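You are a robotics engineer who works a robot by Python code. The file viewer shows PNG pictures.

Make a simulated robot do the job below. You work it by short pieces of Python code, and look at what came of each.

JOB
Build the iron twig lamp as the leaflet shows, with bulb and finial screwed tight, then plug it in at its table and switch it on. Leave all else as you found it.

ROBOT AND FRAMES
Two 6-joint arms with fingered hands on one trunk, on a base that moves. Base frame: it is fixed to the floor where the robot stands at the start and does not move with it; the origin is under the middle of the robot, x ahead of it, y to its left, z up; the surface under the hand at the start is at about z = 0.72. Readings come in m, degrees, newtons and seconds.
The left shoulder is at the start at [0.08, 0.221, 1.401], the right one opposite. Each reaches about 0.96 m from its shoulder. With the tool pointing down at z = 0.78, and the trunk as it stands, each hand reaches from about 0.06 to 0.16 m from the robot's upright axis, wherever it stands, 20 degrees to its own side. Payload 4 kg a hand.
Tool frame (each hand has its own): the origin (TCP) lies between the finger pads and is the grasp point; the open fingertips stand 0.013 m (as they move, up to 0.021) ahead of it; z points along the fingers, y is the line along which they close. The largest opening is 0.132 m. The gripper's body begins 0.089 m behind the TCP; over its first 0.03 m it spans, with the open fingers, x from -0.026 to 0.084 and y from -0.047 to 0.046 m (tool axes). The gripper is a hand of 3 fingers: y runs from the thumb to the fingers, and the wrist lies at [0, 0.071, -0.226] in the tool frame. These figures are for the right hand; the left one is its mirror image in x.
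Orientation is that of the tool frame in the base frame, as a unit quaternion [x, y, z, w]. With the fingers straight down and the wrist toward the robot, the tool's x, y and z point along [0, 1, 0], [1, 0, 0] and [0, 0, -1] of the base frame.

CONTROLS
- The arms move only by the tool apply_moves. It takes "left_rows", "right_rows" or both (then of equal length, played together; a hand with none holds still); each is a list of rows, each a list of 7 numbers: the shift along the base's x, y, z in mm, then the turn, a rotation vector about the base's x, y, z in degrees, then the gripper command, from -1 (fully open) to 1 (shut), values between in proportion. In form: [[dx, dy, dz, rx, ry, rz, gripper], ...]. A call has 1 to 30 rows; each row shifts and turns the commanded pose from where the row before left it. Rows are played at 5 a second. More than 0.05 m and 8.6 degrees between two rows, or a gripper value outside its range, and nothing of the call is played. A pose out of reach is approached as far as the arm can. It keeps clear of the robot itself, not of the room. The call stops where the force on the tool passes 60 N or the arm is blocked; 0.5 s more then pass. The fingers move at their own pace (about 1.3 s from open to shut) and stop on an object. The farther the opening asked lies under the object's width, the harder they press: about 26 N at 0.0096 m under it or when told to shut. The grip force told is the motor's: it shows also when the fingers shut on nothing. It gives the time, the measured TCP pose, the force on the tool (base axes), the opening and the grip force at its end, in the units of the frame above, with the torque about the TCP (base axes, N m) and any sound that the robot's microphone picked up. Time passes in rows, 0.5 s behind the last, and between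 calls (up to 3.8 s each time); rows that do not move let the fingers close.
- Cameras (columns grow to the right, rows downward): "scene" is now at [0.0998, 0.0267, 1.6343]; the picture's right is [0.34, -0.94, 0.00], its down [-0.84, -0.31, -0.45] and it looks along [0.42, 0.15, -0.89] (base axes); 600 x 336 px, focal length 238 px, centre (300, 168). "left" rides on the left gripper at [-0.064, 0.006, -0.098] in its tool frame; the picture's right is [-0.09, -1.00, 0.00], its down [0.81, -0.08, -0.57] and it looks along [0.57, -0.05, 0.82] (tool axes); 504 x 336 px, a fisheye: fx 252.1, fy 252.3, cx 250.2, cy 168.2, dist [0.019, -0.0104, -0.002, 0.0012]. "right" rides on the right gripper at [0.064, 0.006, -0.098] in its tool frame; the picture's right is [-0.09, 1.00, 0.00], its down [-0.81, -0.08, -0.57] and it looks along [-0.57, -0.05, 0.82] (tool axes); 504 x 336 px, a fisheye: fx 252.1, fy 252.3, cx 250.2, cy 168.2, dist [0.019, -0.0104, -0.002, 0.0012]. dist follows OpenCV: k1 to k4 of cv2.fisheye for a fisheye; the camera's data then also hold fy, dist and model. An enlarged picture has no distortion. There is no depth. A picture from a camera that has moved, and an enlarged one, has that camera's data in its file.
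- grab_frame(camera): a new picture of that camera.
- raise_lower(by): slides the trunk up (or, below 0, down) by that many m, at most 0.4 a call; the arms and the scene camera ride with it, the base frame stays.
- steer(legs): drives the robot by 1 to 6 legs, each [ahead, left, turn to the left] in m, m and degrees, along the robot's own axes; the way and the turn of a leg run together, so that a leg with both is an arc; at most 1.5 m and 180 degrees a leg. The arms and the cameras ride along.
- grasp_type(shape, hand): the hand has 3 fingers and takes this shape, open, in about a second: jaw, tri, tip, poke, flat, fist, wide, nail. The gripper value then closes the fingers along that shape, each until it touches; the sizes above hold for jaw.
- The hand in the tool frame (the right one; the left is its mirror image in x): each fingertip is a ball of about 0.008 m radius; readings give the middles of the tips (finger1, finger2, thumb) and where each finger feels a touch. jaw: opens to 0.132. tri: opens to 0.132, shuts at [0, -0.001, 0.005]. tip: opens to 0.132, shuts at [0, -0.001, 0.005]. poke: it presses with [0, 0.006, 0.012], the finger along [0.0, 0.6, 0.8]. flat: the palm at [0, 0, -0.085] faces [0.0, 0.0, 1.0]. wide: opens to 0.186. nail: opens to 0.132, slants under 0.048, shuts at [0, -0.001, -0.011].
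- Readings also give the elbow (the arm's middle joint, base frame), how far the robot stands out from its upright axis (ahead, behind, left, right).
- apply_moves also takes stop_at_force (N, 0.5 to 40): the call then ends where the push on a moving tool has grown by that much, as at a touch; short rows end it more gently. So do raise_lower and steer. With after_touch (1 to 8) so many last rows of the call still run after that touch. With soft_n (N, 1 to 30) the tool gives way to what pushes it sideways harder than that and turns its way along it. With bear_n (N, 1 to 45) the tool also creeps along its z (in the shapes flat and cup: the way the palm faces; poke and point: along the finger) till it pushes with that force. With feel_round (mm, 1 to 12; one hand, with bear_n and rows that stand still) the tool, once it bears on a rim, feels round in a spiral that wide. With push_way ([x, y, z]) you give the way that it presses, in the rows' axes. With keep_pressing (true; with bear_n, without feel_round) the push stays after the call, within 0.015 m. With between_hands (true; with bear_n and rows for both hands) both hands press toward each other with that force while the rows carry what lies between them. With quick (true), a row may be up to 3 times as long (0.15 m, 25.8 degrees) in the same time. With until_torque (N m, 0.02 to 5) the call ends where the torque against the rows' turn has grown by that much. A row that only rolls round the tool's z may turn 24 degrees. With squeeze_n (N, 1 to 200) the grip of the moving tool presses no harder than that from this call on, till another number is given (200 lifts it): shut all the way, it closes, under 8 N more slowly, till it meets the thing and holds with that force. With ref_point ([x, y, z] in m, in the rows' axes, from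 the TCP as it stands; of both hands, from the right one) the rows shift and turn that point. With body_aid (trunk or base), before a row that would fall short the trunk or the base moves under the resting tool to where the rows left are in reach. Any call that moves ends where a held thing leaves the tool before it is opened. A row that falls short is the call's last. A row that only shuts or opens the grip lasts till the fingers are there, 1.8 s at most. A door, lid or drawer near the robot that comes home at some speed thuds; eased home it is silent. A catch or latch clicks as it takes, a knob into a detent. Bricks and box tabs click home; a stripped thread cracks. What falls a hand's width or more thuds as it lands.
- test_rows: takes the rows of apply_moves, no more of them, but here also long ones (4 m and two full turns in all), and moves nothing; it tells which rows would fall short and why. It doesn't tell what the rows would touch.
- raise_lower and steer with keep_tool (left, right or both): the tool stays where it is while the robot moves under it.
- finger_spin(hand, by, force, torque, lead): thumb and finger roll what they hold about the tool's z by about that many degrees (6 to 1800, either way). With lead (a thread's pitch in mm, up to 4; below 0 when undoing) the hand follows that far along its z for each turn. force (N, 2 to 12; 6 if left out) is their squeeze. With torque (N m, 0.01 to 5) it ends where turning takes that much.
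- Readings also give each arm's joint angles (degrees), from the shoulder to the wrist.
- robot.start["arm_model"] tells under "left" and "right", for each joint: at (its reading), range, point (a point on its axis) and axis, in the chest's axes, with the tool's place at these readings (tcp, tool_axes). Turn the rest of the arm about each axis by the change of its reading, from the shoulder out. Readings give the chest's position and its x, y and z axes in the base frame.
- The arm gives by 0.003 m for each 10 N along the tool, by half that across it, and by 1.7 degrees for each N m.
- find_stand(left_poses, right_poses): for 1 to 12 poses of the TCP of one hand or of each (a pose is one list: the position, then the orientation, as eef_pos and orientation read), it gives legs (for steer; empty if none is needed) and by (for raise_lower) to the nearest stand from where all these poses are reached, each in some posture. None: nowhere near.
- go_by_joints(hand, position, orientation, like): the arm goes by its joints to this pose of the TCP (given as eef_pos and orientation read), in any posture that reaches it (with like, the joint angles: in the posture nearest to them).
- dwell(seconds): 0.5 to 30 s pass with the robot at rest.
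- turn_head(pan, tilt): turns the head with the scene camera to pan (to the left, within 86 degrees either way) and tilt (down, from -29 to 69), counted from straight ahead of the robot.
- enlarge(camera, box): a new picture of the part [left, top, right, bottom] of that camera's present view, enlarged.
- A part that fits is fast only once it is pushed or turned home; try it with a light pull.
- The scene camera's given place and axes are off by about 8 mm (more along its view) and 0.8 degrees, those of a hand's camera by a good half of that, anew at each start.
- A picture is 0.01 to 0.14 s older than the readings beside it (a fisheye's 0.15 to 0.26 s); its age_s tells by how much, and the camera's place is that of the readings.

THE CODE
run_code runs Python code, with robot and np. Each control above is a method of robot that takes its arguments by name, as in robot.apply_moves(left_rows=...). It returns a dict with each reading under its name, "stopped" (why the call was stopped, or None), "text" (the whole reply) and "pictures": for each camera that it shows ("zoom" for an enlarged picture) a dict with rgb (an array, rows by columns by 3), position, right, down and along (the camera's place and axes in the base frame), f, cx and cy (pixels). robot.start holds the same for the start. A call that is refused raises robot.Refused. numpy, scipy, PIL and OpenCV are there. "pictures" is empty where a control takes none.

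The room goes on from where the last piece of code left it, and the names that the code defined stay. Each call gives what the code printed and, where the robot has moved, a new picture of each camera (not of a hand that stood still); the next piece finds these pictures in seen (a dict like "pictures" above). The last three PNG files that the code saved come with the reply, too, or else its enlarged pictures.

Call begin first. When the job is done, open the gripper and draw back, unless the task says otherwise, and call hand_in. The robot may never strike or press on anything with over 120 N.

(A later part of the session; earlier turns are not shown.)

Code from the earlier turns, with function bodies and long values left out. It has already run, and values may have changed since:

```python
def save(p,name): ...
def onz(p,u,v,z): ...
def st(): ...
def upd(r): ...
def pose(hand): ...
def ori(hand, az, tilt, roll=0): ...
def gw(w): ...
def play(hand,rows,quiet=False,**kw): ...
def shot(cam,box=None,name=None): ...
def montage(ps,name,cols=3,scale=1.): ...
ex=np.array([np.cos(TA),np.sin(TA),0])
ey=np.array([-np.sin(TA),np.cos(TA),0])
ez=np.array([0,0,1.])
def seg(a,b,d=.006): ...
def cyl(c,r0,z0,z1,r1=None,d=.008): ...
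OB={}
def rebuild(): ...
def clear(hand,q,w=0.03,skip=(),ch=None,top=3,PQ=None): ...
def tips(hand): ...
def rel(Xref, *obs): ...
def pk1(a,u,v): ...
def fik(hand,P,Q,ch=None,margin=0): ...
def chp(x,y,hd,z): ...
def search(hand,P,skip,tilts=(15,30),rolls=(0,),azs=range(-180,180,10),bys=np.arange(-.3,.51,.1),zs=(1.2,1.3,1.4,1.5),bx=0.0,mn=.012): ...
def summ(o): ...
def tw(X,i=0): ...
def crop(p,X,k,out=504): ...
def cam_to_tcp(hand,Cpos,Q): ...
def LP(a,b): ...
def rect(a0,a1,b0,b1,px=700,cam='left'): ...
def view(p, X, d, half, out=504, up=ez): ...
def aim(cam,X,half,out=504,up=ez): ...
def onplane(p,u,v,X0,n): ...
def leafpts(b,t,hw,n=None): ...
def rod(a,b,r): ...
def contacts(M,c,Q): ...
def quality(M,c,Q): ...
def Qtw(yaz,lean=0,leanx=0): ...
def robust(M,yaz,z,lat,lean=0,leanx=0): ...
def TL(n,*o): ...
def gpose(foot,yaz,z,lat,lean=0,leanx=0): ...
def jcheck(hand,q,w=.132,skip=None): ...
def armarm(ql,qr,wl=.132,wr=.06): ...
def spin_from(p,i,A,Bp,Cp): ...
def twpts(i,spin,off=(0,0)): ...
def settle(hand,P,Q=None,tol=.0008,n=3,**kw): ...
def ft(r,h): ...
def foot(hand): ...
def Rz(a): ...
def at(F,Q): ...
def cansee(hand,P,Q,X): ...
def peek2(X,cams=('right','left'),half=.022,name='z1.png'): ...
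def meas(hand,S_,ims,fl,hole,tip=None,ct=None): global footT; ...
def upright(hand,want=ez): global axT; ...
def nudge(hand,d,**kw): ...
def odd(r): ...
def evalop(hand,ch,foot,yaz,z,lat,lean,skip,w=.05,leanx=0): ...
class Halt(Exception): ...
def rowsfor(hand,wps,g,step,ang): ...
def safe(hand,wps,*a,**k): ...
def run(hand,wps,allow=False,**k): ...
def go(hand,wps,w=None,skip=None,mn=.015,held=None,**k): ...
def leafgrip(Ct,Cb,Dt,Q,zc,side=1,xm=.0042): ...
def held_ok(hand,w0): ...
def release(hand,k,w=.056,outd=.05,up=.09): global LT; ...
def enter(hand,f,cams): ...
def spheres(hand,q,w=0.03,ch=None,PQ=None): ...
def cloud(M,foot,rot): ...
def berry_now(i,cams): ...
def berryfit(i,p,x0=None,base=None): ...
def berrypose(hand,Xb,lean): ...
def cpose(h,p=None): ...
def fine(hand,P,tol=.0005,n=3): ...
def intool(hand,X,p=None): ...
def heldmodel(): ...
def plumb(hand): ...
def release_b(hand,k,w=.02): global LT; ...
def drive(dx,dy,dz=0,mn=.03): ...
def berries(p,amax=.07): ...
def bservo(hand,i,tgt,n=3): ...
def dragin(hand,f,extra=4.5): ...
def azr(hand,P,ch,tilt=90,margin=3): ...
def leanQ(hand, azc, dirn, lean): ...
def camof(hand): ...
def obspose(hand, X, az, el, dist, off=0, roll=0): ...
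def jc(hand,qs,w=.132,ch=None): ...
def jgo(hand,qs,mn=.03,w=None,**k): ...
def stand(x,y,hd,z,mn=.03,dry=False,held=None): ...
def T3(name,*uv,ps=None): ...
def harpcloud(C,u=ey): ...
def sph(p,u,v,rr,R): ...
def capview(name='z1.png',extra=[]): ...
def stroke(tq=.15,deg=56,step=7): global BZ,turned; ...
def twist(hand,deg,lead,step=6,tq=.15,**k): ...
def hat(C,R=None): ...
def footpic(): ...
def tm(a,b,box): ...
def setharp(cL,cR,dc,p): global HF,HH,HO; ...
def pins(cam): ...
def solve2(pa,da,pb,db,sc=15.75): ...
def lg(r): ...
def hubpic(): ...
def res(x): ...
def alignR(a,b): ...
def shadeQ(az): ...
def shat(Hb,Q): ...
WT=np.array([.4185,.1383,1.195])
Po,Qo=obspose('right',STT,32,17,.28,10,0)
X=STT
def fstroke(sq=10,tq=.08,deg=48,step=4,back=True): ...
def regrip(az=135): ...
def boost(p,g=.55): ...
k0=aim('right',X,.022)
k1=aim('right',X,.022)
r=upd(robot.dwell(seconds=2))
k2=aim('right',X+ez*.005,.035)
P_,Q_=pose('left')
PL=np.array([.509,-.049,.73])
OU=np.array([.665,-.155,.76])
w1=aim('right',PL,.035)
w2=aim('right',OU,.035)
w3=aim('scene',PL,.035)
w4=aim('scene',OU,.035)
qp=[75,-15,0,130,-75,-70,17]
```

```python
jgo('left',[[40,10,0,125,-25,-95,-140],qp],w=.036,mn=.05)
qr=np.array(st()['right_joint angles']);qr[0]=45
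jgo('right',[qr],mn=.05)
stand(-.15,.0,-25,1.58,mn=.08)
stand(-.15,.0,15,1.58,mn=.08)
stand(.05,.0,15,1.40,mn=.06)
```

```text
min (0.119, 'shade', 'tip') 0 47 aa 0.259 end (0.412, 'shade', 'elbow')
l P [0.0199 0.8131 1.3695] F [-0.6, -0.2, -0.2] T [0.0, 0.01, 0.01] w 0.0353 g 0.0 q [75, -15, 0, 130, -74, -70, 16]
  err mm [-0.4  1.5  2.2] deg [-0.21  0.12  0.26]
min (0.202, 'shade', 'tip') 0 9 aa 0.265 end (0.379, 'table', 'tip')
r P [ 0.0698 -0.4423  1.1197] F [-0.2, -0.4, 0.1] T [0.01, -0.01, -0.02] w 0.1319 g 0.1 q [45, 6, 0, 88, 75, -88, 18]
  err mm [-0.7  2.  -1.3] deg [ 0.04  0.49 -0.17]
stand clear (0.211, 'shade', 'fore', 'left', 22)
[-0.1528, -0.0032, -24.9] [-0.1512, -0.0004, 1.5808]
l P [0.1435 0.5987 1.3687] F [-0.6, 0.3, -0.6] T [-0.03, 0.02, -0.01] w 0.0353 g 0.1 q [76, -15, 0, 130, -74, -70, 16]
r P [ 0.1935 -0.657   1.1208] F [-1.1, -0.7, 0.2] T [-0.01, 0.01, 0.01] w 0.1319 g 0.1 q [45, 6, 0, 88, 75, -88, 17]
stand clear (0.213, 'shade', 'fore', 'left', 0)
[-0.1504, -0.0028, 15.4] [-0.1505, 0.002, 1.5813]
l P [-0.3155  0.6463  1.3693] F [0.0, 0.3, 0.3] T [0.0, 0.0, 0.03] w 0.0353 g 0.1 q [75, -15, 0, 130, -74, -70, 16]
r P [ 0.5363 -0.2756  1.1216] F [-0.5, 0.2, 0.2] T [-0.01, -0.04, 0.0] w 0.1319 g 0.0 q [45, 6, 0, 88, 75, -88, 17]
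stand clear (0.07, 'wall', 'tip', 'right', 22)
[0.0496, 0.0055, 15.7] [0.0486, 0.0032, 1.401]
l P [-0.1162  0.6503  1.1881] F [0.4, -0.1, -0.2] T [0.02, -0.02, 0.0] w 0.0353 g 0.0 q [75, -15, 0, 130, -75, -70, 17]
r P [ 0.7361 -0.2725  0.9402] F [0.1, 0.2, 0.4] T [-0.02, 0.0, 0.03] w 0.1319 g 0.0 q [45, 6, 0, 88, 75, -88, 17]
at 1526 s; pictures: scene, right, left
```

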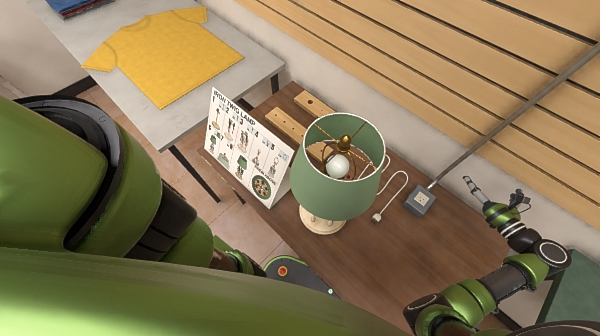

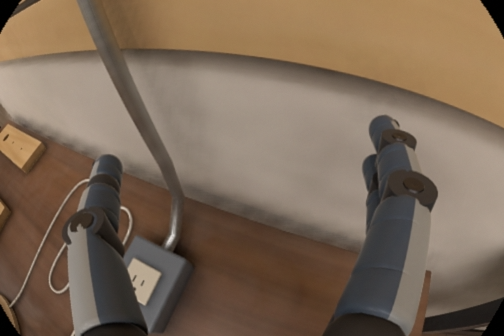

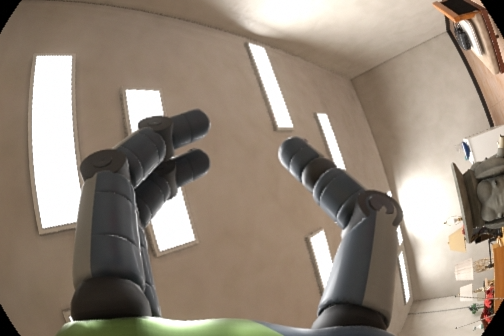

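```python
OU=np.array([.670,-.1476,.768])
OB['outlet']=np.vstack([OB['outlet'],OB['outlet']+ez*.006]);OB['pipe']=np.vstack([seg([.715,-.155,.755],[.85,-.17,.76]),seg([.85,-.17,.76],[.85,-.17,1.6])]);rebuild()
PF=np.array([.503,-.0448,.730])
go('right',[(np.array([.66,-.24,.91]),ori('right',10,22)),(np.array([.625,-.15,.83]),ori('right',-7,15))],w=.132,mn=.03)
v1=aim('right',OU,.03,700)
go('right',[(np.array([.60,-.13,.87]),ori('right',-7,60)),(np.array([.525,-.055,.80]),ori('right',-8,98))],w=.132,mn=.02,g=gw(.06))
PC=PF+ex*.014
v2=aim('right',PC,.035,700);v3=aim('scene',OU,.03,700);montage([v1,v3],'z1.png',2);save(v2,'z2.png')
```

```text
clear (0.051, 'outlet', 'fing', 1, 10, 10) arm-arm 0.197 end q [16, -20, 0, 91, 97, -34, -7] held 
r P [ 0.6243 -0.1498  0.8296] F [-1.0, -0.4, -0.5] T [0.02, -0.03, 0.03] w 0.1319 g 0.1 q [17, -20, 0, 91, 97, -35, -7]
  err mm [-0.7  0.2 -0.4] deg [0.09 0.22 0.12]
clear (0.054, 'outlet', 'tip', 0, 1, 13) arm-arm 0.215 end q [6, -2, 0, 98, 40, -89, 112] held 
r P [ 0.5268 -0.055   0.8005] F [-0.6, 0.1, 0.4] T [-0.01, -0.02, -0.03] w 0.0598 g 0.1 q [6, -2, 0, 98, 40, -90, 112]
  err mm [1.8 0.  0.5] deg [-0.42  0.08  0.33]
at 1532 s; pictures: scene, right, z1.png, z2.png
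```

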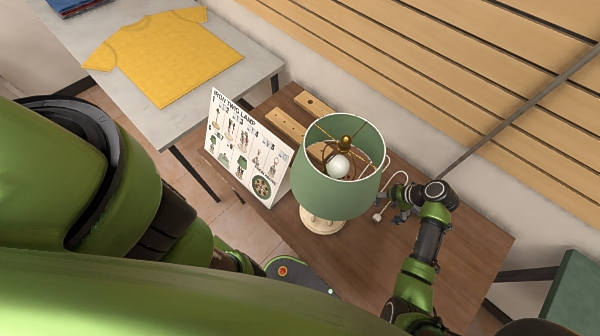

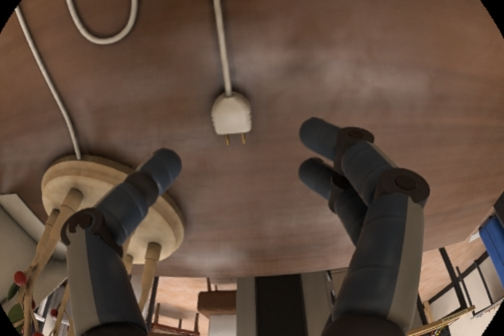

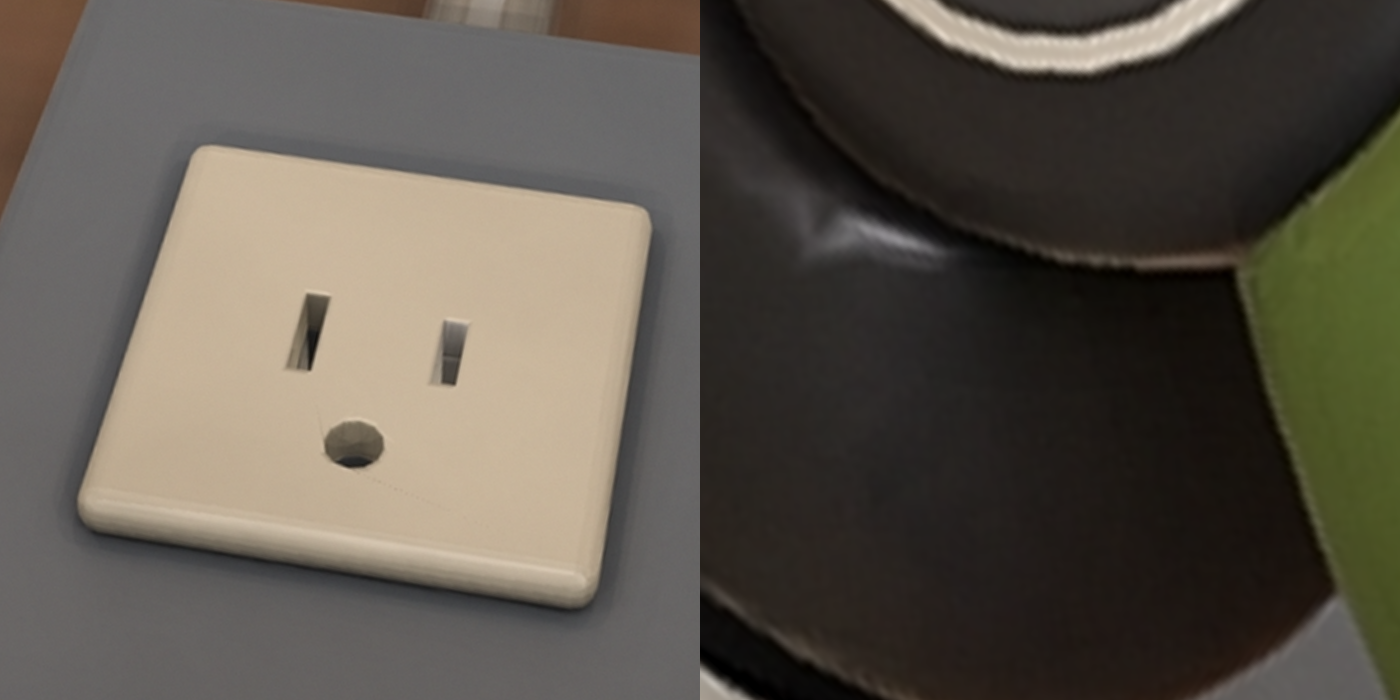

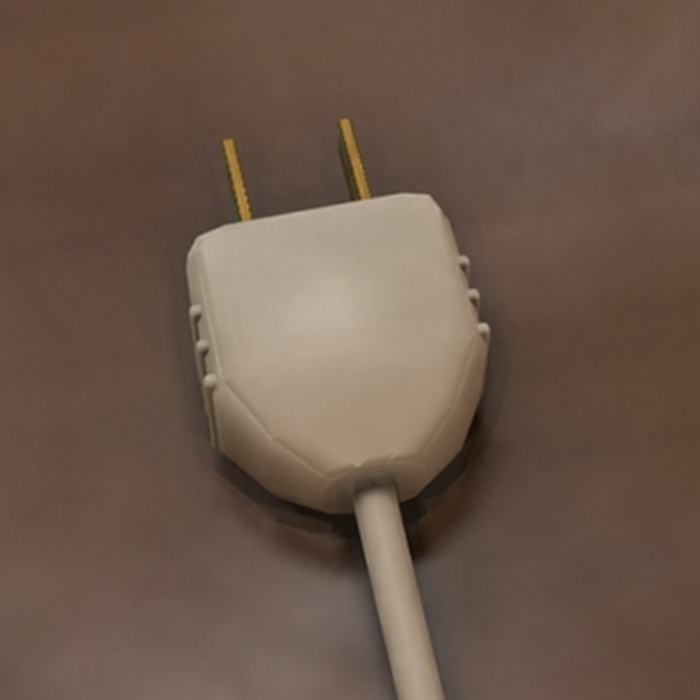

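```python
bL=T3('tipL',(119,310),(215,385),(346,124),ps=(w1,w3,v2));bR=T3('tipR',(198,349),(304,371),(228,144),ps=(w1,w3,v2))
for n,a,b,c in (('corner+y',(141,192),(152,272),(428,196)),('corner-y',(292,250),(322,247),(201,236)),('rib3+y',(188,110),(122,186),(484,329)),('rib3-y',(353,188),(311,162),(210,381)),('cord',(323,105),(194,108),(375,487))): T3(n,a,b,c,ps=(w1,w3,v2))
zt=.739
A_,B_=onz(v2,201,236,zt),onz(v2,428,196,zt);F0=(A_+B_)/2;pu=(B_-A_)/np.linalg.norm(B_-A_);pa=np.cross(pu,ez);print(F0,np.degrees(np.arctan2(pa[1],pa[0])))
for uv,z in [((201,236),zt),((428,196),zt),((187,265),.733),((195,312),.737),((203,346),.737),((210,381),.737),((464,260),.737),((474,294),.737),((484,329),.737),((277,440),.737),((335,470),.734),((420,457),.734),((452,400),.737),((375,487),.729),((228,140),.732),((346,120),.732)]:
    d=onz(v2,*uv,z)-F0;print(np.round([d@pa*1000,d@pu*1000],1),end=' ')
sl=T3('slotL',(159,163),(144,211),(308,332),ps=(w2,w4,v1));sr=T3('slotR',(248,175),(232,192),(449,352),ps=(w2,w4,v1))
for z in (.765,.768,.771):
    a,b=onz(v1,308,332,z),onz(v1,449,352,z);print(z,(a+b)/2,np.linalg.norm(a-b),np.degrees(np.arctan2(*(a-b)[1::-1]))-90)
```

```text
tipL [ 0.4908 -0.0369  0.7309] [1.4 1.2 0.6]
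tipR [ 0.4889 -0.0494  0.7308] [1.4 1.2 0.8]
corner+y [ 0.5067 -0.0337  0.7372] [1.  0.7 0.8]
corner-y [ 0.5038 -0.0569  0.7379] [1.9 1.9 0.6]
rib3+y [ 0.5225 -0.0342  0.7366] [1.4 1.1 0.8]
rib3-y [ 0.5186 -0.0606  0.736 ] [1.8 1.6 0.9]
cord [ 0.5335 -0.0494  0.733 ] [0.9 0.9 0.7]
[ 0.5063 -0.0464  0.739 ] -7.972047705615075
[  0.  -11.4] [-0.  11.4] [ -0.9 -13.1] [  7.3 -13.4] [ 11.2 -13.3] [ 15.1 -13.3] [ 6.9 13.5] [10.9 13.5] [15.  13.5] [22.6 -8.3] [25.3 -3.4] [25.7  4.8] [21.9  8.6] [25.5  0.5] [-16.2  -6.2] [-16.2   6.5] slotL [ 0.6727 -0.1424  0.7674] [1.4 1.  1.5]
slotR [ 0.6704 -0.1547  0.7683] [1.1 0.9 1.4]
0.765 [ 0.6736 -0.1499  0.765 ] 0.012555849866921497 -7.152141995396789
0.768 [ 0.671 -0.15   0.768] 0.012310152640378458 -7.152141995397415
0.771 [ 0.6685 -0.1501  0.771 ] 0.012064455413835445 -7.1521419953970025
at 1532 s; pictures: none, as the robot has not moved
```

```python
OU=np.array([.673,-.149,.765]);Qg=ori('right',-8,95);GP=F0+pa*.0135;GP[2]=.7315
Pg=GP-Qg@np.array([0,.0005,.005]);g=gw(.042)
go('right',[(Pg+ez*.022,Qg)],w=.06,mn=.002,step=.015,g=g)
v2=aim('right',PC,.035,700)
r=play('right',[[0,0,-2,0,0,0,g]]*7+[[0,0,-.7,0,0,0,g]]*18,stop_at_force=1.5);odd(r);print(r['right_fingertips'],r.get('right_touch'),tips('right'))
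v3=aim('right',PC,.035,700);montage([v2,v3],'z1.png',2)
```

```text
clear (0.024, 'table', 'tip', 0, 3, 3) arm-arm 0.235 end q [4, -4, 0, 93, 39, -81, 108] held 
r P [ 0.5202 -0.0488  0.7574] F [-0.8, 0.2, 0.0] T [0.0, 0.04, 0.02] w 0.0419 g 0.0 q [5, -4, 0, 94, 40, -81, 107]
  err mm [ 0.1 -1.  -1.1] deg [ 0.09 -0.18 -0.15]
r P [ 0.5204 -0.0488  0.7348] F [0.7, -0.2, 1.6] T [-0.05, -0.01, 0.02] w 0.0427 g 0.0 q [5, -4, 0, 90, 40, -78, 105]
STOPPED: stopped in row 21 (right hand): the force on the tool changed by as much as was asked; the commanded pose now lies on the row's line, as far along as the tool got
   ! ["stopped in row 21 (right hand): the force on the tool changed by as much as was asked; the commanded pose now lies on the row's line, as far along as the tool got"]
[[0.0128, 0.0281, 0.0045], [-0.0122, 0.0292, 0.0054], [0.0009, -0.03, 0.004]] [[0.0156, 0.029, 0.0141], None, None] [array([ 0.5287, -0.0784,  0.7292]), array([ 0.5038, -0.0759,  0.7304]), array([ 0.5252, -0.0192,  0.7308])]
at 1538 s; pictures: scene, right, z1.png
```

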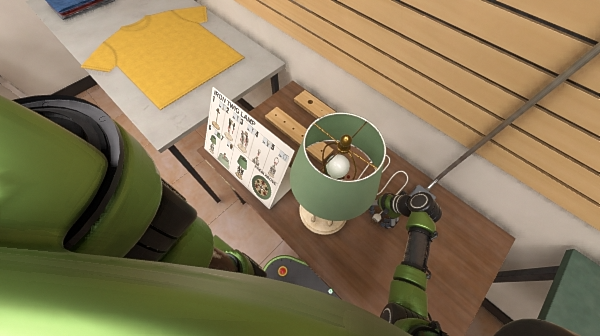

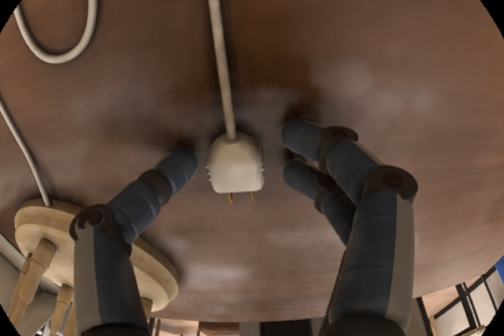

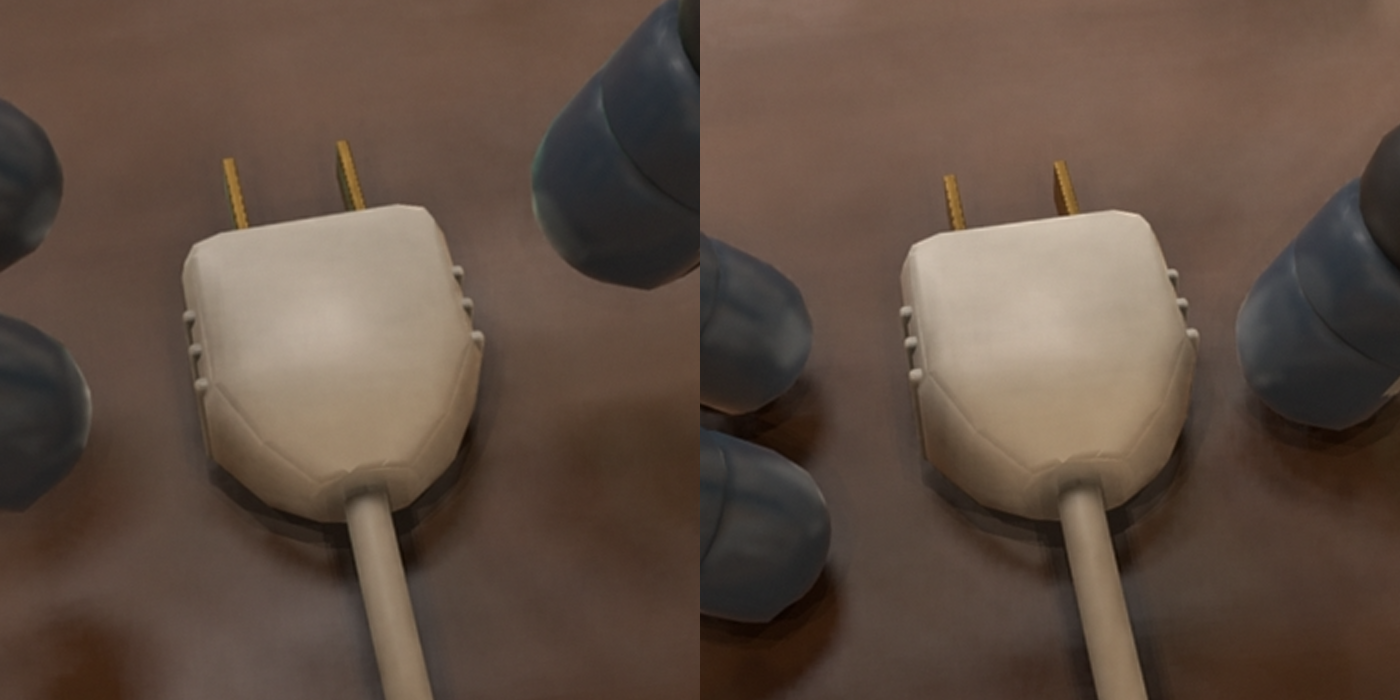

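```python
F1=(onz(v3,215,247,.738)+onz(v3,445,213,.738))/2
sp=[np.array([(onz(v3,*uv,.730)-F1)@pa,(onz(v3,*uv,.730)-F1)@pu])*1000 for uv in ((35,335),(52,530),(613,345))];print(sp,[(np.round((t-F1)@pa*1000,1),np.round((t-F1)@pu*1000,1)) for t in tips('right')])
ds=13.3-np.mean([(sp[0][0]+sp[1][0])/2,sp[2][0]]);du=-0.8-((sp[0][1]+sp[1][1])/2+sp[2][1])/2;print(ds,du)
d=pa*ds+pu*du
nudge('right',[d[0],d[1],1.0])
r=play('right',[[0,0,0,0,0,0,gw(.033)]]*2+[[0,0,0,0,0,0,1]]*4,squeeze_n=10);odd(r);print(r['right_fingertips'],r.get('right_touch'))
v4=aim('right',PC,.035,700);save(v4,'z1.png')
```

```text
[array([  1.332 , -30.7222]), array([ 24.6106, -29.8931]), array([13.3261, 26.2351])] [(np.float64(25.2), np.float64(-29.7)), (np.float64(0.2), np.float64(-30.7)), (np.float64(13.6), np.float64(28.5))]
0.1513002023061638 1.2362563566117106
r P [ 0.5224 -0.0474  0.737 ] F [0.5, 0.3, -0.5] T [-0.01, 0.0, -0.01] w 0.0421 g 0.0 q [4, -4, 0, 90, 40, -78, 105]
r P [ 0.5198 -0.0474  0.7369] F [-0.2, 0.3, 0.1] T [0.0, 0.01, -0.03] w 0.0222 g 6.5 q [4, -4, 0, 90, 40, -78, 105]
[[0.0124, 0.0152, 0.0048], [-0.0121, 0.0197, 0.0044], [-0.0001, -0.0198, 0.0039]] [[0.0065, 0.0111, 0.0039], [-0.01, 0.0149, 0.0052], [-0.0003, -0.0131, 0.0041]]
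at 1542 s; pictures: scene, right, z1.png
```

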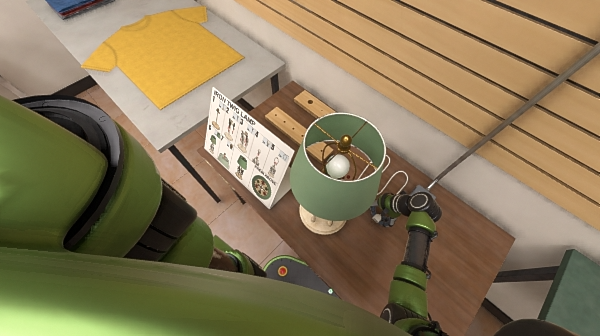

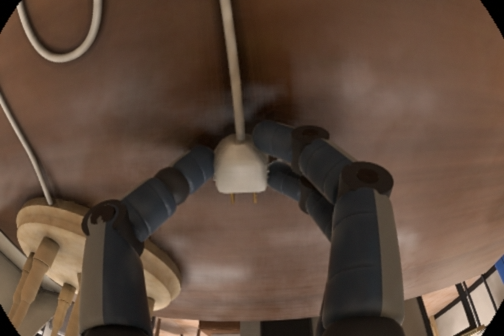

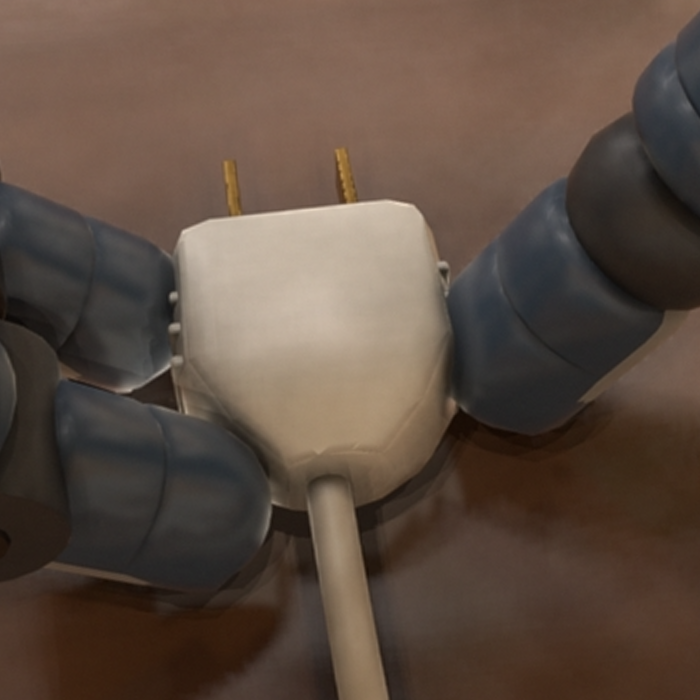

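```python
def plugpic(): return shot('right',[190,110,294,214])
r=play('right',[[0,0,0,0,0,0,1]]*3,squeeze_n=14);print(r['right_fingertips'],r.get('right_touch'));n0=plugpic()
r=play('right',[[0,0,2,0,0,0,1]]*8,stop_at_force=4);odd(r);print(r['right_fingertips'],r.get('right_touch'));n1=plugpic()
r=play('right',[[2,-1.5,6,0,0,0,1]]*8,stop_at_force=4);odd(r);print(r['right_fingertips'],r.get('right_touch'));n2=plugpic()
montage([n0,n1,n2],'z1.png',3)
```

```text
r P [ 0.5198 -0.0475  0.737 ] F [-0.4, -0.3, 0.7] T [0.03, -0.01, 0.0] w 0.0211 g 9.4 q [4, -4, 0, 90, 40, -78, 105]
[[0.0124, 0.0152, 0.0048], [-0.0121, 0.0197, 0.0044], [0.0, -0.0188, 0.004]] [[0.0073, 0.011, 0.0049], [-0.0111, 0.014, 0.0039], [-0.0006, -0.0129, 0.0038]]
r P [ 0.5208 -0.0453  0.752 ] F [0.2, 1.1, -1.5] T [0.0, -0.01, -0.05] w 0.021 g 10.0 q [4, -4, 0, 93, 40, -80, 107]
[[0.0124, 0.0152, 0.0048], [-0.0121, 0.0197, 0.0044], [0.0, -0.0188, 0.004]] [[0.007, 0.0097, 0.005], [-0.0104, 0.0144, 0.0045], [-0.0002, -0.0132, 0.0043]]
r P [ 0.5352 -0.0593  0.8008] F [0.8, -0.1, -0.4] T [-0.01, -0.01, -0.04] w 0.021 g 9.7 q [7, -3, 0, 99, 40, -88, 110]
[[0.0124, 0.0152, 0.0048], [-0.0117, 0.0183, 0.0053], [0.0, -0.0188, 0.004]] [[0.0069, 0.0093, 0.0052], [-0.0114, 0.0144, 0.005], [0.0002, -0.0134, 0.0045]]
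at 1547 s; pictures: scene, right, z1.png
```

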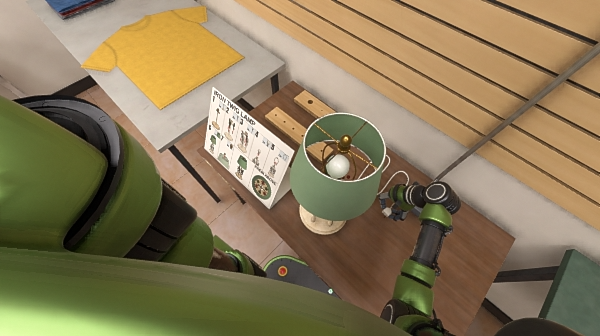

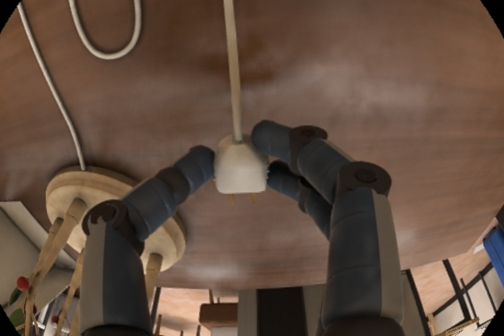

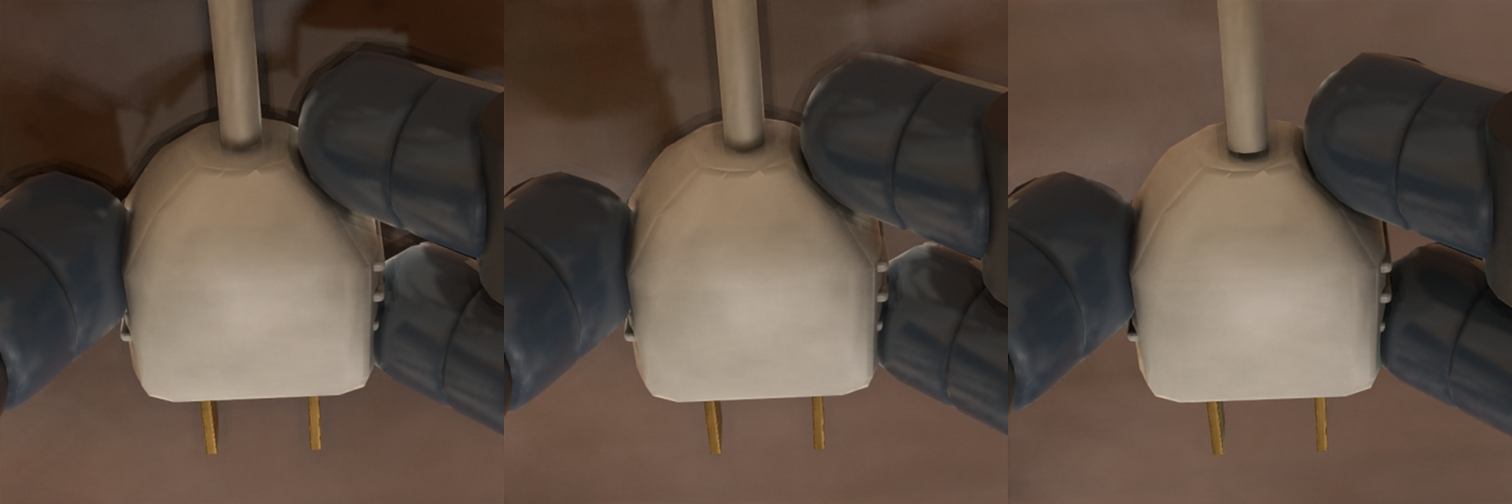

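```python
Pv,Qv=v4['tool']['right']
tA,tB=onz(v4,230,161,.732),onz(v4,341,150,.732);cA,cB=onz(v4,187,232,.738),onz(v4,412,203,.738)
pu2=(cB-cA)/np.linalg.norm(cB-cA);print(np.degrees(np.arctan2(pu2[1],pu2[0]))-90,np.degrees(np.arctan2(*(tB-tA)[1::-1]))-90,np.linalg.norm(tB-tA),np.linalg.norm(cB-cA))
pa2=np.cross(pu2,ez);tm_=(tA+tB)/2;tm_[2]=.729
PO=Qv.T@(tm_-Pv);PR=Qv.T@np.c_[pa2,pu2,ez];print(PO,PR)
def plat(T,R=None):
    R=np.c_[ez,ey,-ex] if R is None else R;Q=R@PR.T;return (np.array(T,float)-Q@PO,Q)
Pi,Qi=plat(OU+ez*.012);print(Pi,Qi)
HPL=np.array([[*PO,.007],[0,0,.006,.016]])
wps=[(np.array([.60,-.12,.83]),ori('right',-8,60)),(Pi+np.array([-.015,0,.025]),Qi),(Pi,Qi)]
safe('right',wps,.025,held=HPL)
```

```text
-8.651825845969213 -10.641497179699797 0.012462014565352455 0.02283819979627533
[-0.0293  0.0018  0.0104] [[ 0.9964  0.009  -0.0845]
 [ 0.0086 -0.9999 -0.006 ]
 [-0.0846  0.0052 -0.9964]]
[ 0.6654 -0.146   0.8071] [[ 0.085  -0.1211  0.989 ]
 [-0.0018 -0.9926 -0.1214]
 [ 0.9964  0.0086 -0.0846]]
clear (0.018, 'outlet', 'tip', 2, 2, 2) arm-arm 0.219 end q [15, -10, 0, 71, 122, -40, -39] held (0.004, 'outlet', 2, 2)
at 1547 s; pictures: scene
```

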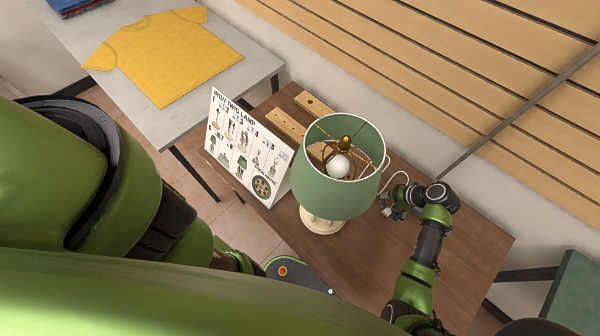

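```python
r=go('right',wps,w=.025,held=HPL,step=.012,ang=3,stop_at_force=6);print(r['right_fingertips'],r.get('right_touch'))
n3=plugpic();X=OU+ez*.012
o1=aim('right',X,.03);o3=aim('scene',X,.035);montage([n3,o1,o3],'z1.png',3)
```

```text
clear (0.018, 'outlet', 'tip', 2, 2, 2) arm-arm 0.219 end q [15, -10, 0, 71, 122, -40, -39] held (0.004, 'outlet', 2, 2)
r P [ 0.6659 -0.147   0.8073] F [0.3, 0.0, -0.4] T [-0.01, 0.0, -0.01] w 0.0205 g 9.4 q [16, -10, 0, 72, 122, -40, -38]
  err mm [ 0.5 -1.   0.2] deg [ 0.12  0.15 -0.09]
[[0.0121, 0.0145, 0.005], [-0.0117, 0.0183, 0.0053], [-0.0007, -0.0199, 0.0038]] [[0.0071, 0.0093, 0.005], [-0.011, 0.0131, 0.0049], [-0.0001, -0.0133, 0.0035]]
at 1557 s; pictures: scene, right, z1.png
```

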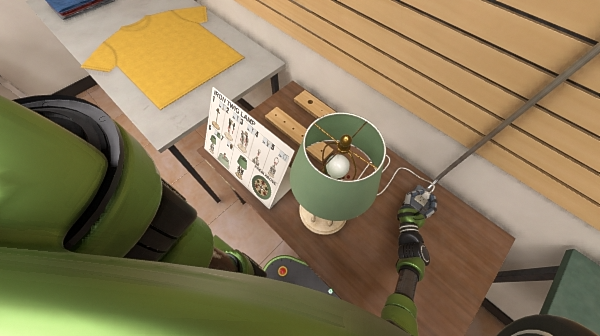

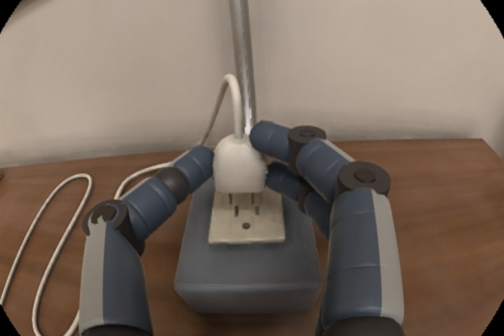

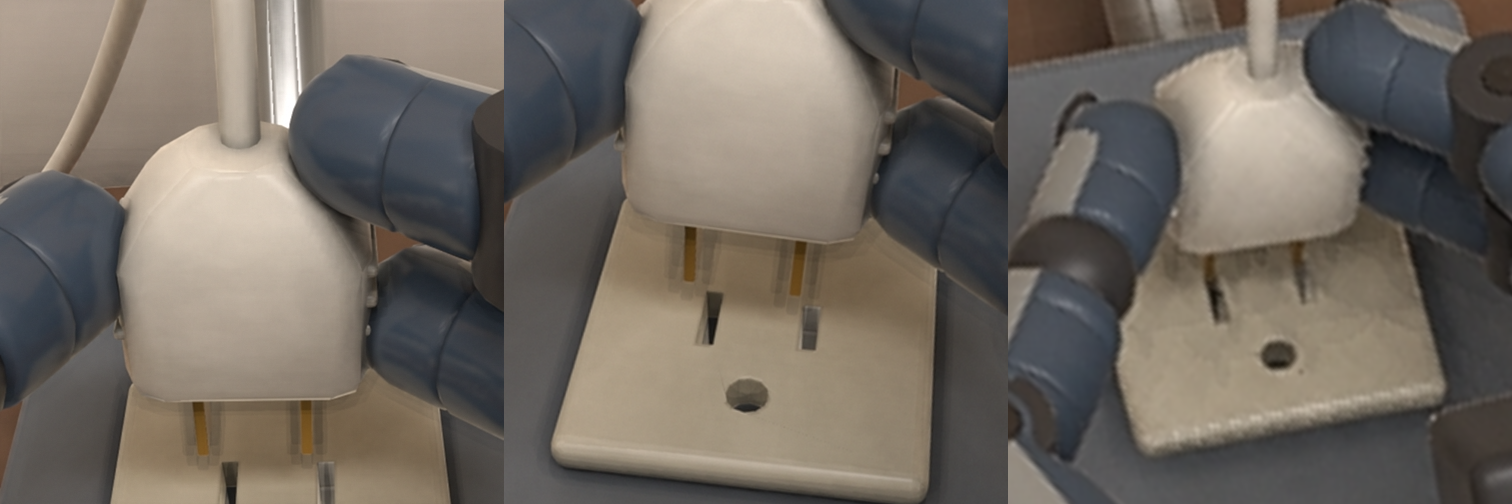

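```python
def plugoff(p,bl,br,sl,sr,zf=.765):
    P_,Q_=p['tool']['right'];n=Q_@PR[:,2];T=P_+Q_@PO
    B=[onplane(p,*uv,T+n*.0032,n)-n*.0032 for uv in (bl,br)];S=[onz(p,*uv,zf) for uv in (sl,sr)]
    for b,s in zip(B,S): d=(b-s)*1000;print('ex %.1f ey %.1f z %.1f'%(d@ex,d@ey,d[2]))
    print('slot span',np.linalg.norm(S[0]-S[1]),'az',np.degrees(np.arctan2(*(S[0]-S[1])[1::-1]))-90,'blade span',np.linalg.norm(B[0]-B[1]),'model',T,(B[0]+B[1])/2)
    return ((B[0]+B[1])-(S[0]+S[1]))/2*1000
d=plugoff(o1,(186,281),(291,295),(205,319),(306,328))
print(rel(OU,(o1,(238.5,288),(255.5,323.5)),(o3,(248,278.5),(254.5,295))))
nudge('right',[-d[0]*.9,-d[1]*.9,-(d[2]-3.5)],stop_at_force=2)
X=OU+ez*.004
o1=aim('right',X,.018,700);o3=aim('scene',X,.025,700);montage([o1,o3],'z1.png',2)
```

```text
ex 1.4 ey 1.8 z 8.8
ex 1.3 ey 1.9 z 8.0
slot span 0.012766732772262817 az -6.938235637006997 blade span 0.012698727630526485 model [ 0.6734 -0.15    0.7772] [ 0.6737 -0.1478  0.7734]
(array([-3.22,  2.09,  9.98]), array([0.09, 0.09]))
r P [ 0.6652 -0.1482  0.8033] F [0.1, 0.3, -0.2] T [-0.01, 0.01, 0.01] w 0.0205 g 9.9 q [16, -10, 0, 70, 122, -41, -39]
at 1558 s; pictures: scene, right, z1.png
```

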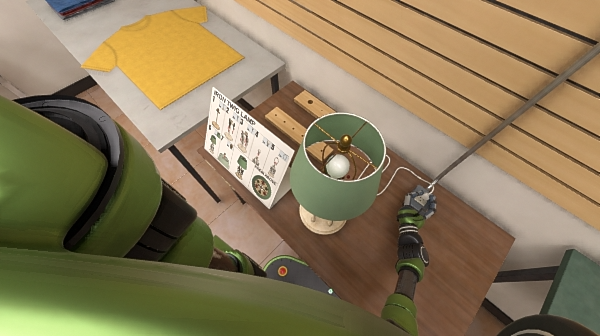

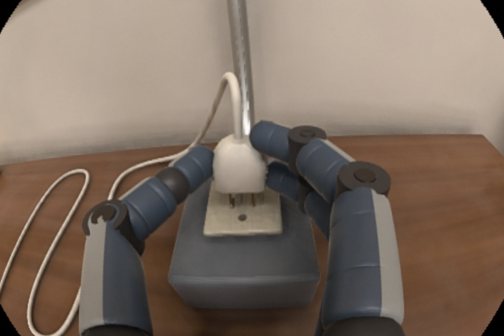

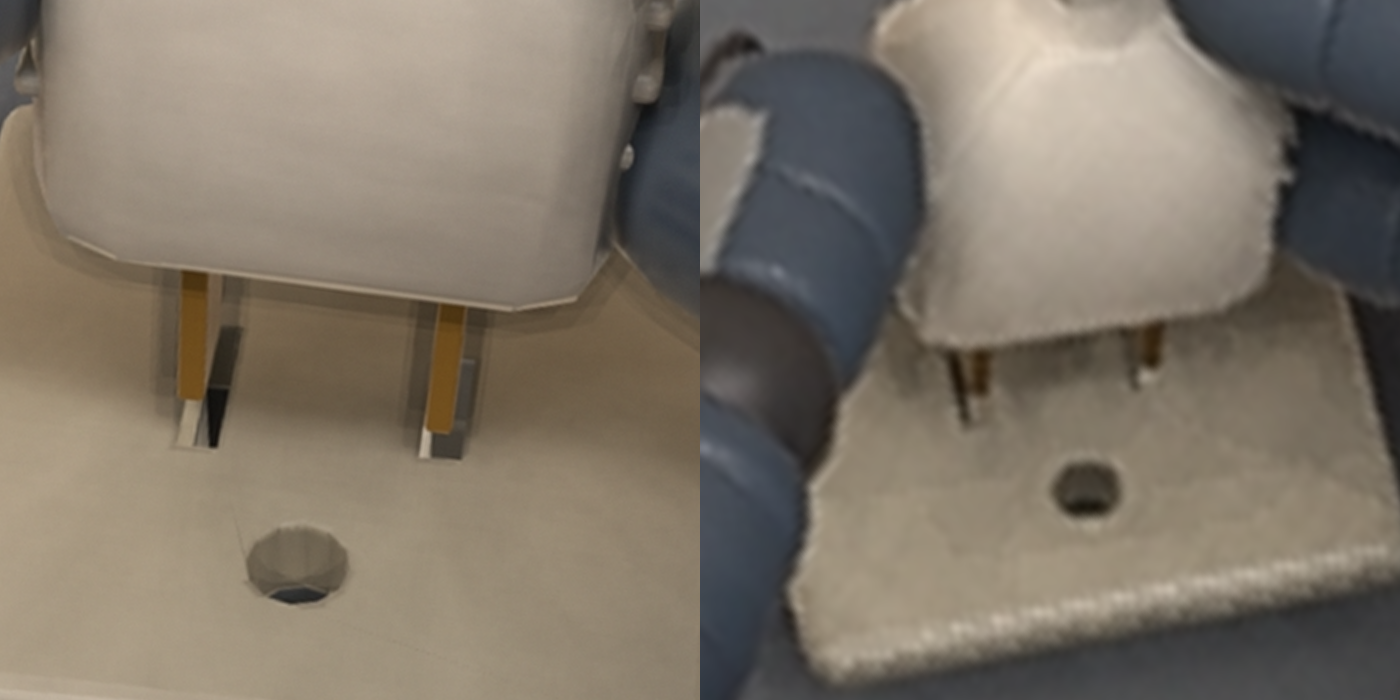

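```python
d=plugoff(o1,(190,400),(441,432),(211,386),(448,409))
f,e=rel(OU,(o1,(315.5,416),(319.5,453)),(o3,(364.5,382),(356,406.5)));print(f,e,'ex',f@ex,'ey',f@ey)
```

```text
ex -0.3 ey 0.4 z 2.6
ex -0.2 ey 0.1 z 2.0
slot span 0.012564856880144611 az -7.8712620996892895 blade span 0.012955215454649728 model [ 0.6727 -0.1512  0.7732] [ 0.6731 -0.1476  0.7673]
[-1.25 -0.02  4.46] [0.32 0.32] ex -1.23732676106551 ey -0.17866864960348872
at 1558 s; pictures: none, as the robot has not moved
```

```python
r=play('right',[[.25,-.05,-.5,0,0,0,1]]*2+[[0,0,-.5,0,0,0,1]]*12,stop_at_force=2);odd(r);print(r['right_fingertips'],r.get('right_touch'))
o1=aim('right',X,.018,700);o3=aim('scene',X,.025,700);montage([o1,o3],'z1.png',2)
```

```text
r P [ 0.6658 -0.1481  0.7946] F [0.5, 0.0, -1.3] T [-0.01, -0.02, 0.01] w 0.0206 g 10.0 q [16, -9, 0, 68, 123, -42, -41]
[[0.0121, 0.0145, 0.005], [-0.0117, 0.0183, 0.0053], [-0.0007, -0.0199, 0.0038]] [[0.0076, 0.0104, 0.0046], [-0.0104, 0.0127, 0.0042], [0.0006, -0.0137, 0.0041]]
at 1561 s; pictures: scene, right, z1.png
```

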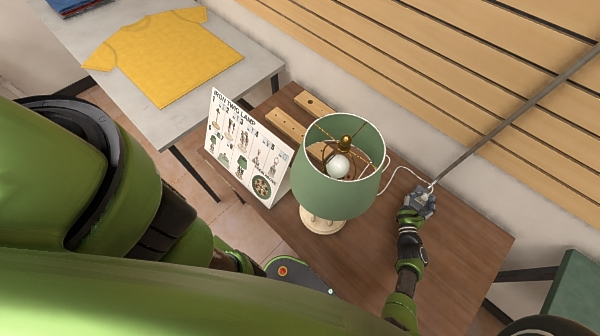

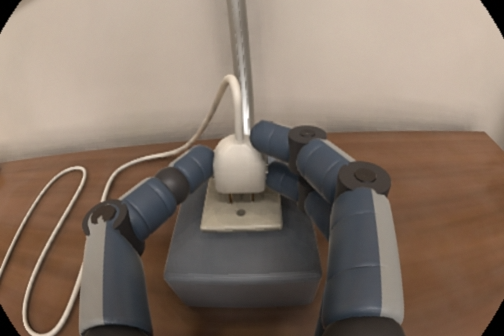

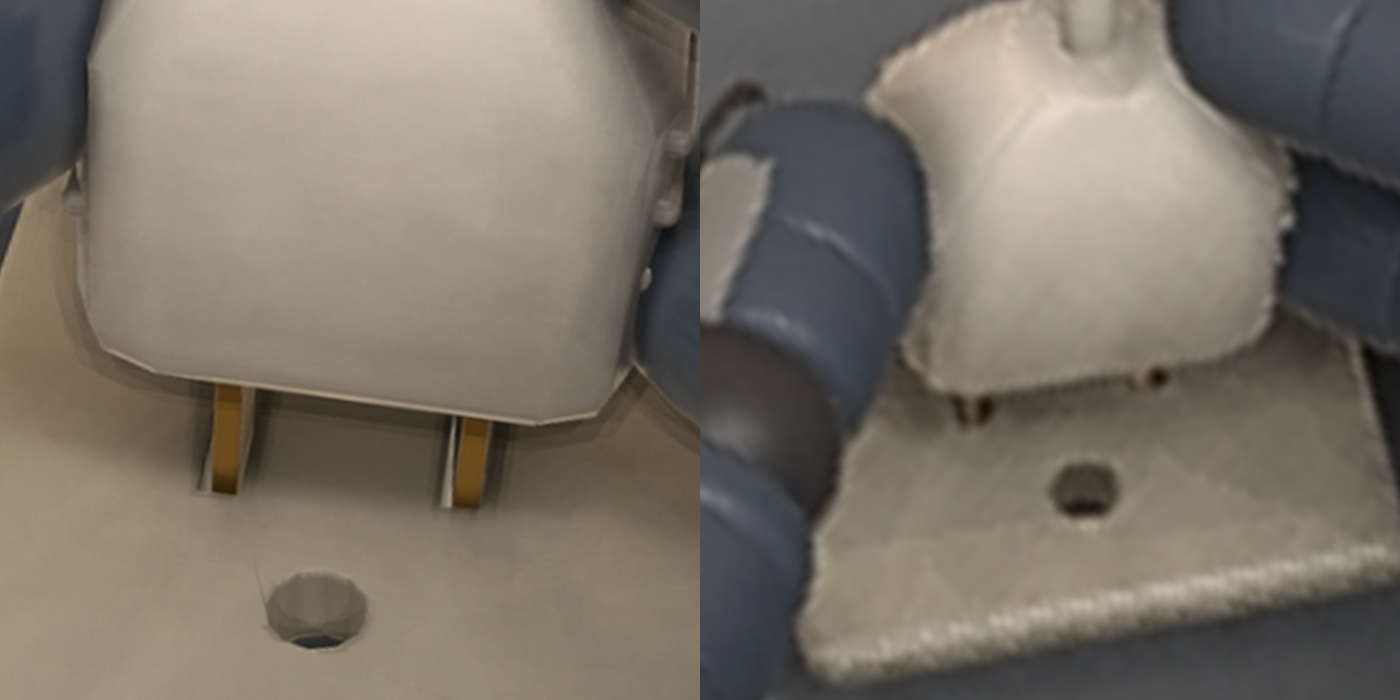

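```python
r=play('right',[[0,0,-.6,0,0,0,1]]*16,stop_at_force=9);odd(r);print(r['right_fingertips'],r.get('right_touch'),tips('right'))
o1=aim('right',X,.03,700);o3=aim('scene',X,.03,700);montage([o1,o3],'z1.png',2)
```

```text
r P [ 0.6644 -0.1487  0.7874] F [-0.3, -0.3, 0.2] T [-0.04, 0.02, 0.02] w 0.0206 g 9.8 q [16, -8, 0, 65, 125, -43, -44]
[[0.0121, 0.0145, 0.005], [-0.0117, 0.0183, 0.0053], [-0.0007, -0.0199, 0.0038]] [[0.0075, 0.0097, 0.0043], [-0.0123, 0.0135, 0.0054], [-0.0004, -0.0135, 0.0044]] [array([ 0.6686, -0.1638,  0.7991]), array([ 0.6664, -0.1675,  0.7754]), array([ 0.6705, -0.1294,  0.7862])]
at 1565 s; pictures: scene, right, z1.png
```

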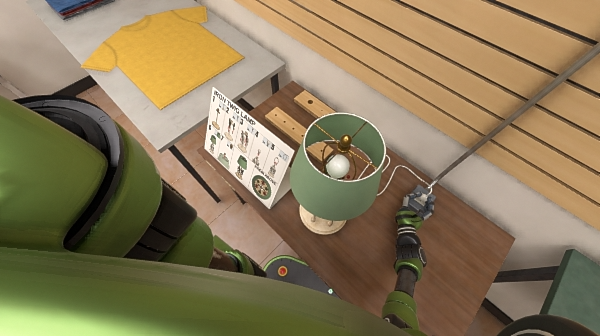

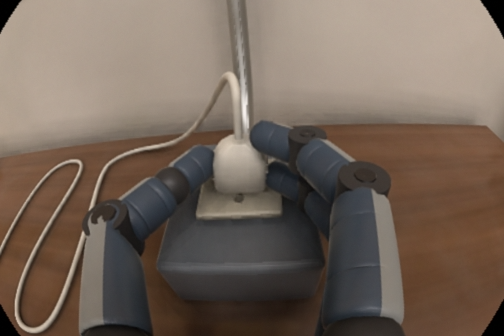

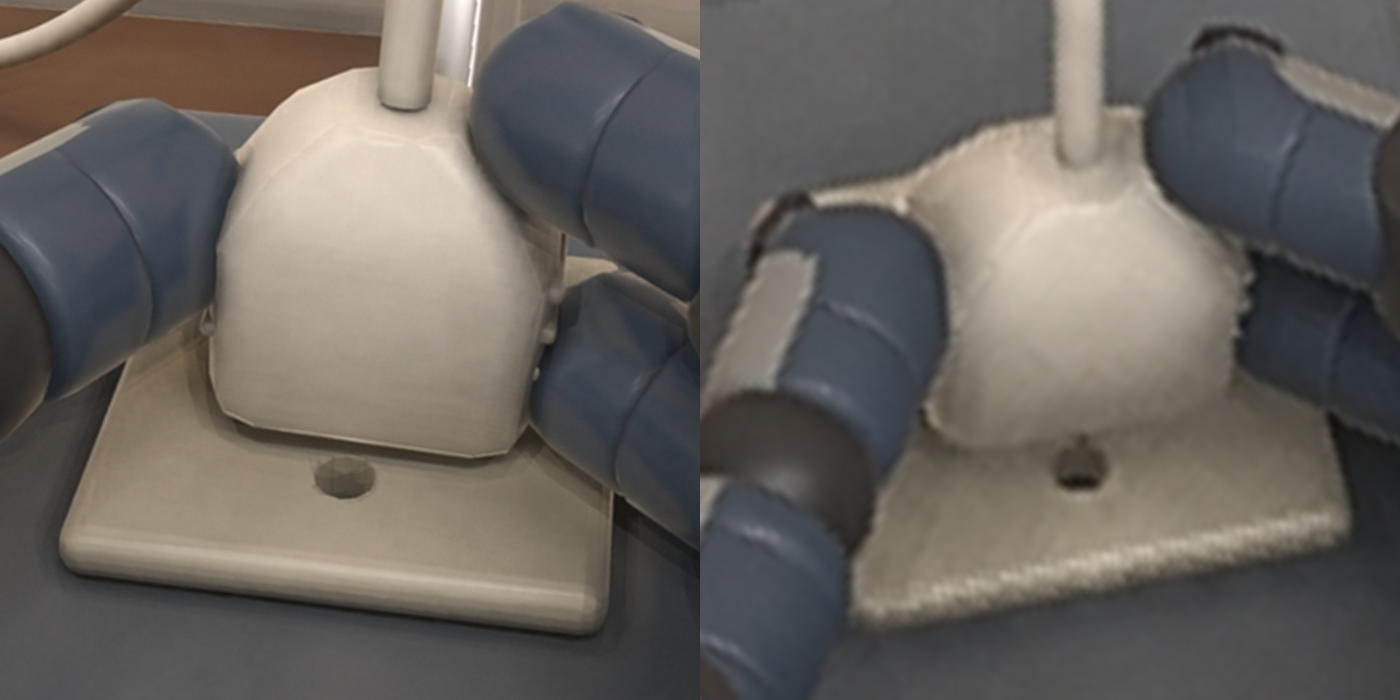

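```python
r=play('right',[[0,0,-.5,0,0,0,1]]*4,stop_at_force=4);odd(r)
g=gw(.036);r=play('right',[[0,0,0,0,0,0,gw(.028)]]*2+[[0,0,0,0,0,0,g]]*3,quiet=True);odd(r)
k0=aim('right',X,.03)
r=play('right',[[0,0,2,0,0,0,g]]*4+[[0,0,0,0,0,0,g]],stop_at_force=3);odd(r)
r=play('right',[[0,0,0,0,0,0,1]]*4,squeeze_n=14);odd(r);print(r['right_fingertips'],r.get('right_touch'))
k1=aim('right',X,.03)
r=play('right',[[0,0,-.5,0,0,0,1]]*20,stop_at_force=12);odd(r);print(r['right_fingertips'],r.get('right_touch'))
k2=aim('right',X,.03);montage([k0,k1,k2],'z1.png',3)
```

```text
r P [ 0.6654 -0.1491  0.7858] F [1.0, 0.9, 2.9] T [-0.06, 0.02, 0.0] w 0.0207 g 14.3 q [16, -8, 0, 65, 125, -43, -44]
r P [ 0.6658 -0.149   0.7919] F [-0.7, -0.5, 0.8] T [0.01, -0.03, 0.0] w 0.0347 g 0.1 q [16, -9, 0, 67, 124, -42, -42]
r P [ 0.6657 -0.1492  0.7919] F [0.3, -0.6, 0.7] T [-0.01, -0.01, 0.01] w 0.0162 g 6.3 q [16, -9, 0, 67, 124, -42, -42]
[[0.0123, 0.0079, 0.0052], [-0.0118, 0.0191, 0.0051], [0.0001, -0.0178, 0.0043]] [None, [-0.0121, 0.0129, 0.0043], [-0.0042, -0.0122, 0.0033]]
r P [ 0.6673 -0.1478  0.7907] F [0.2, -0.3, 3.5] T [0.08, -0.02, -0.02] w 0.0149 g 13.4 q [16, -9, 0, 66, 124, -43, -43]
STOPPED: stopped in row 15 (right hand): the force on the tool changed by as much as was asked; the commanded pose now lies on the row's line, as far along as the tool got
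   ! ["stopped in row 15 (right hand): the force on the tool changed by as much as was asked; the commanded pose now lies on the row's line, as far along as the tool got"]
[[0.0119, 0.0053, 0.0037], [-0.0118, 0.0191, 0.0051], [0.0, -0.0169, 0.0032]] [None, [-0.0128, 0.0135, 0.0053], [-0.003, -0.0103, 0.0038]]
at 1574 s; pictures: scene, right, z1.png
```

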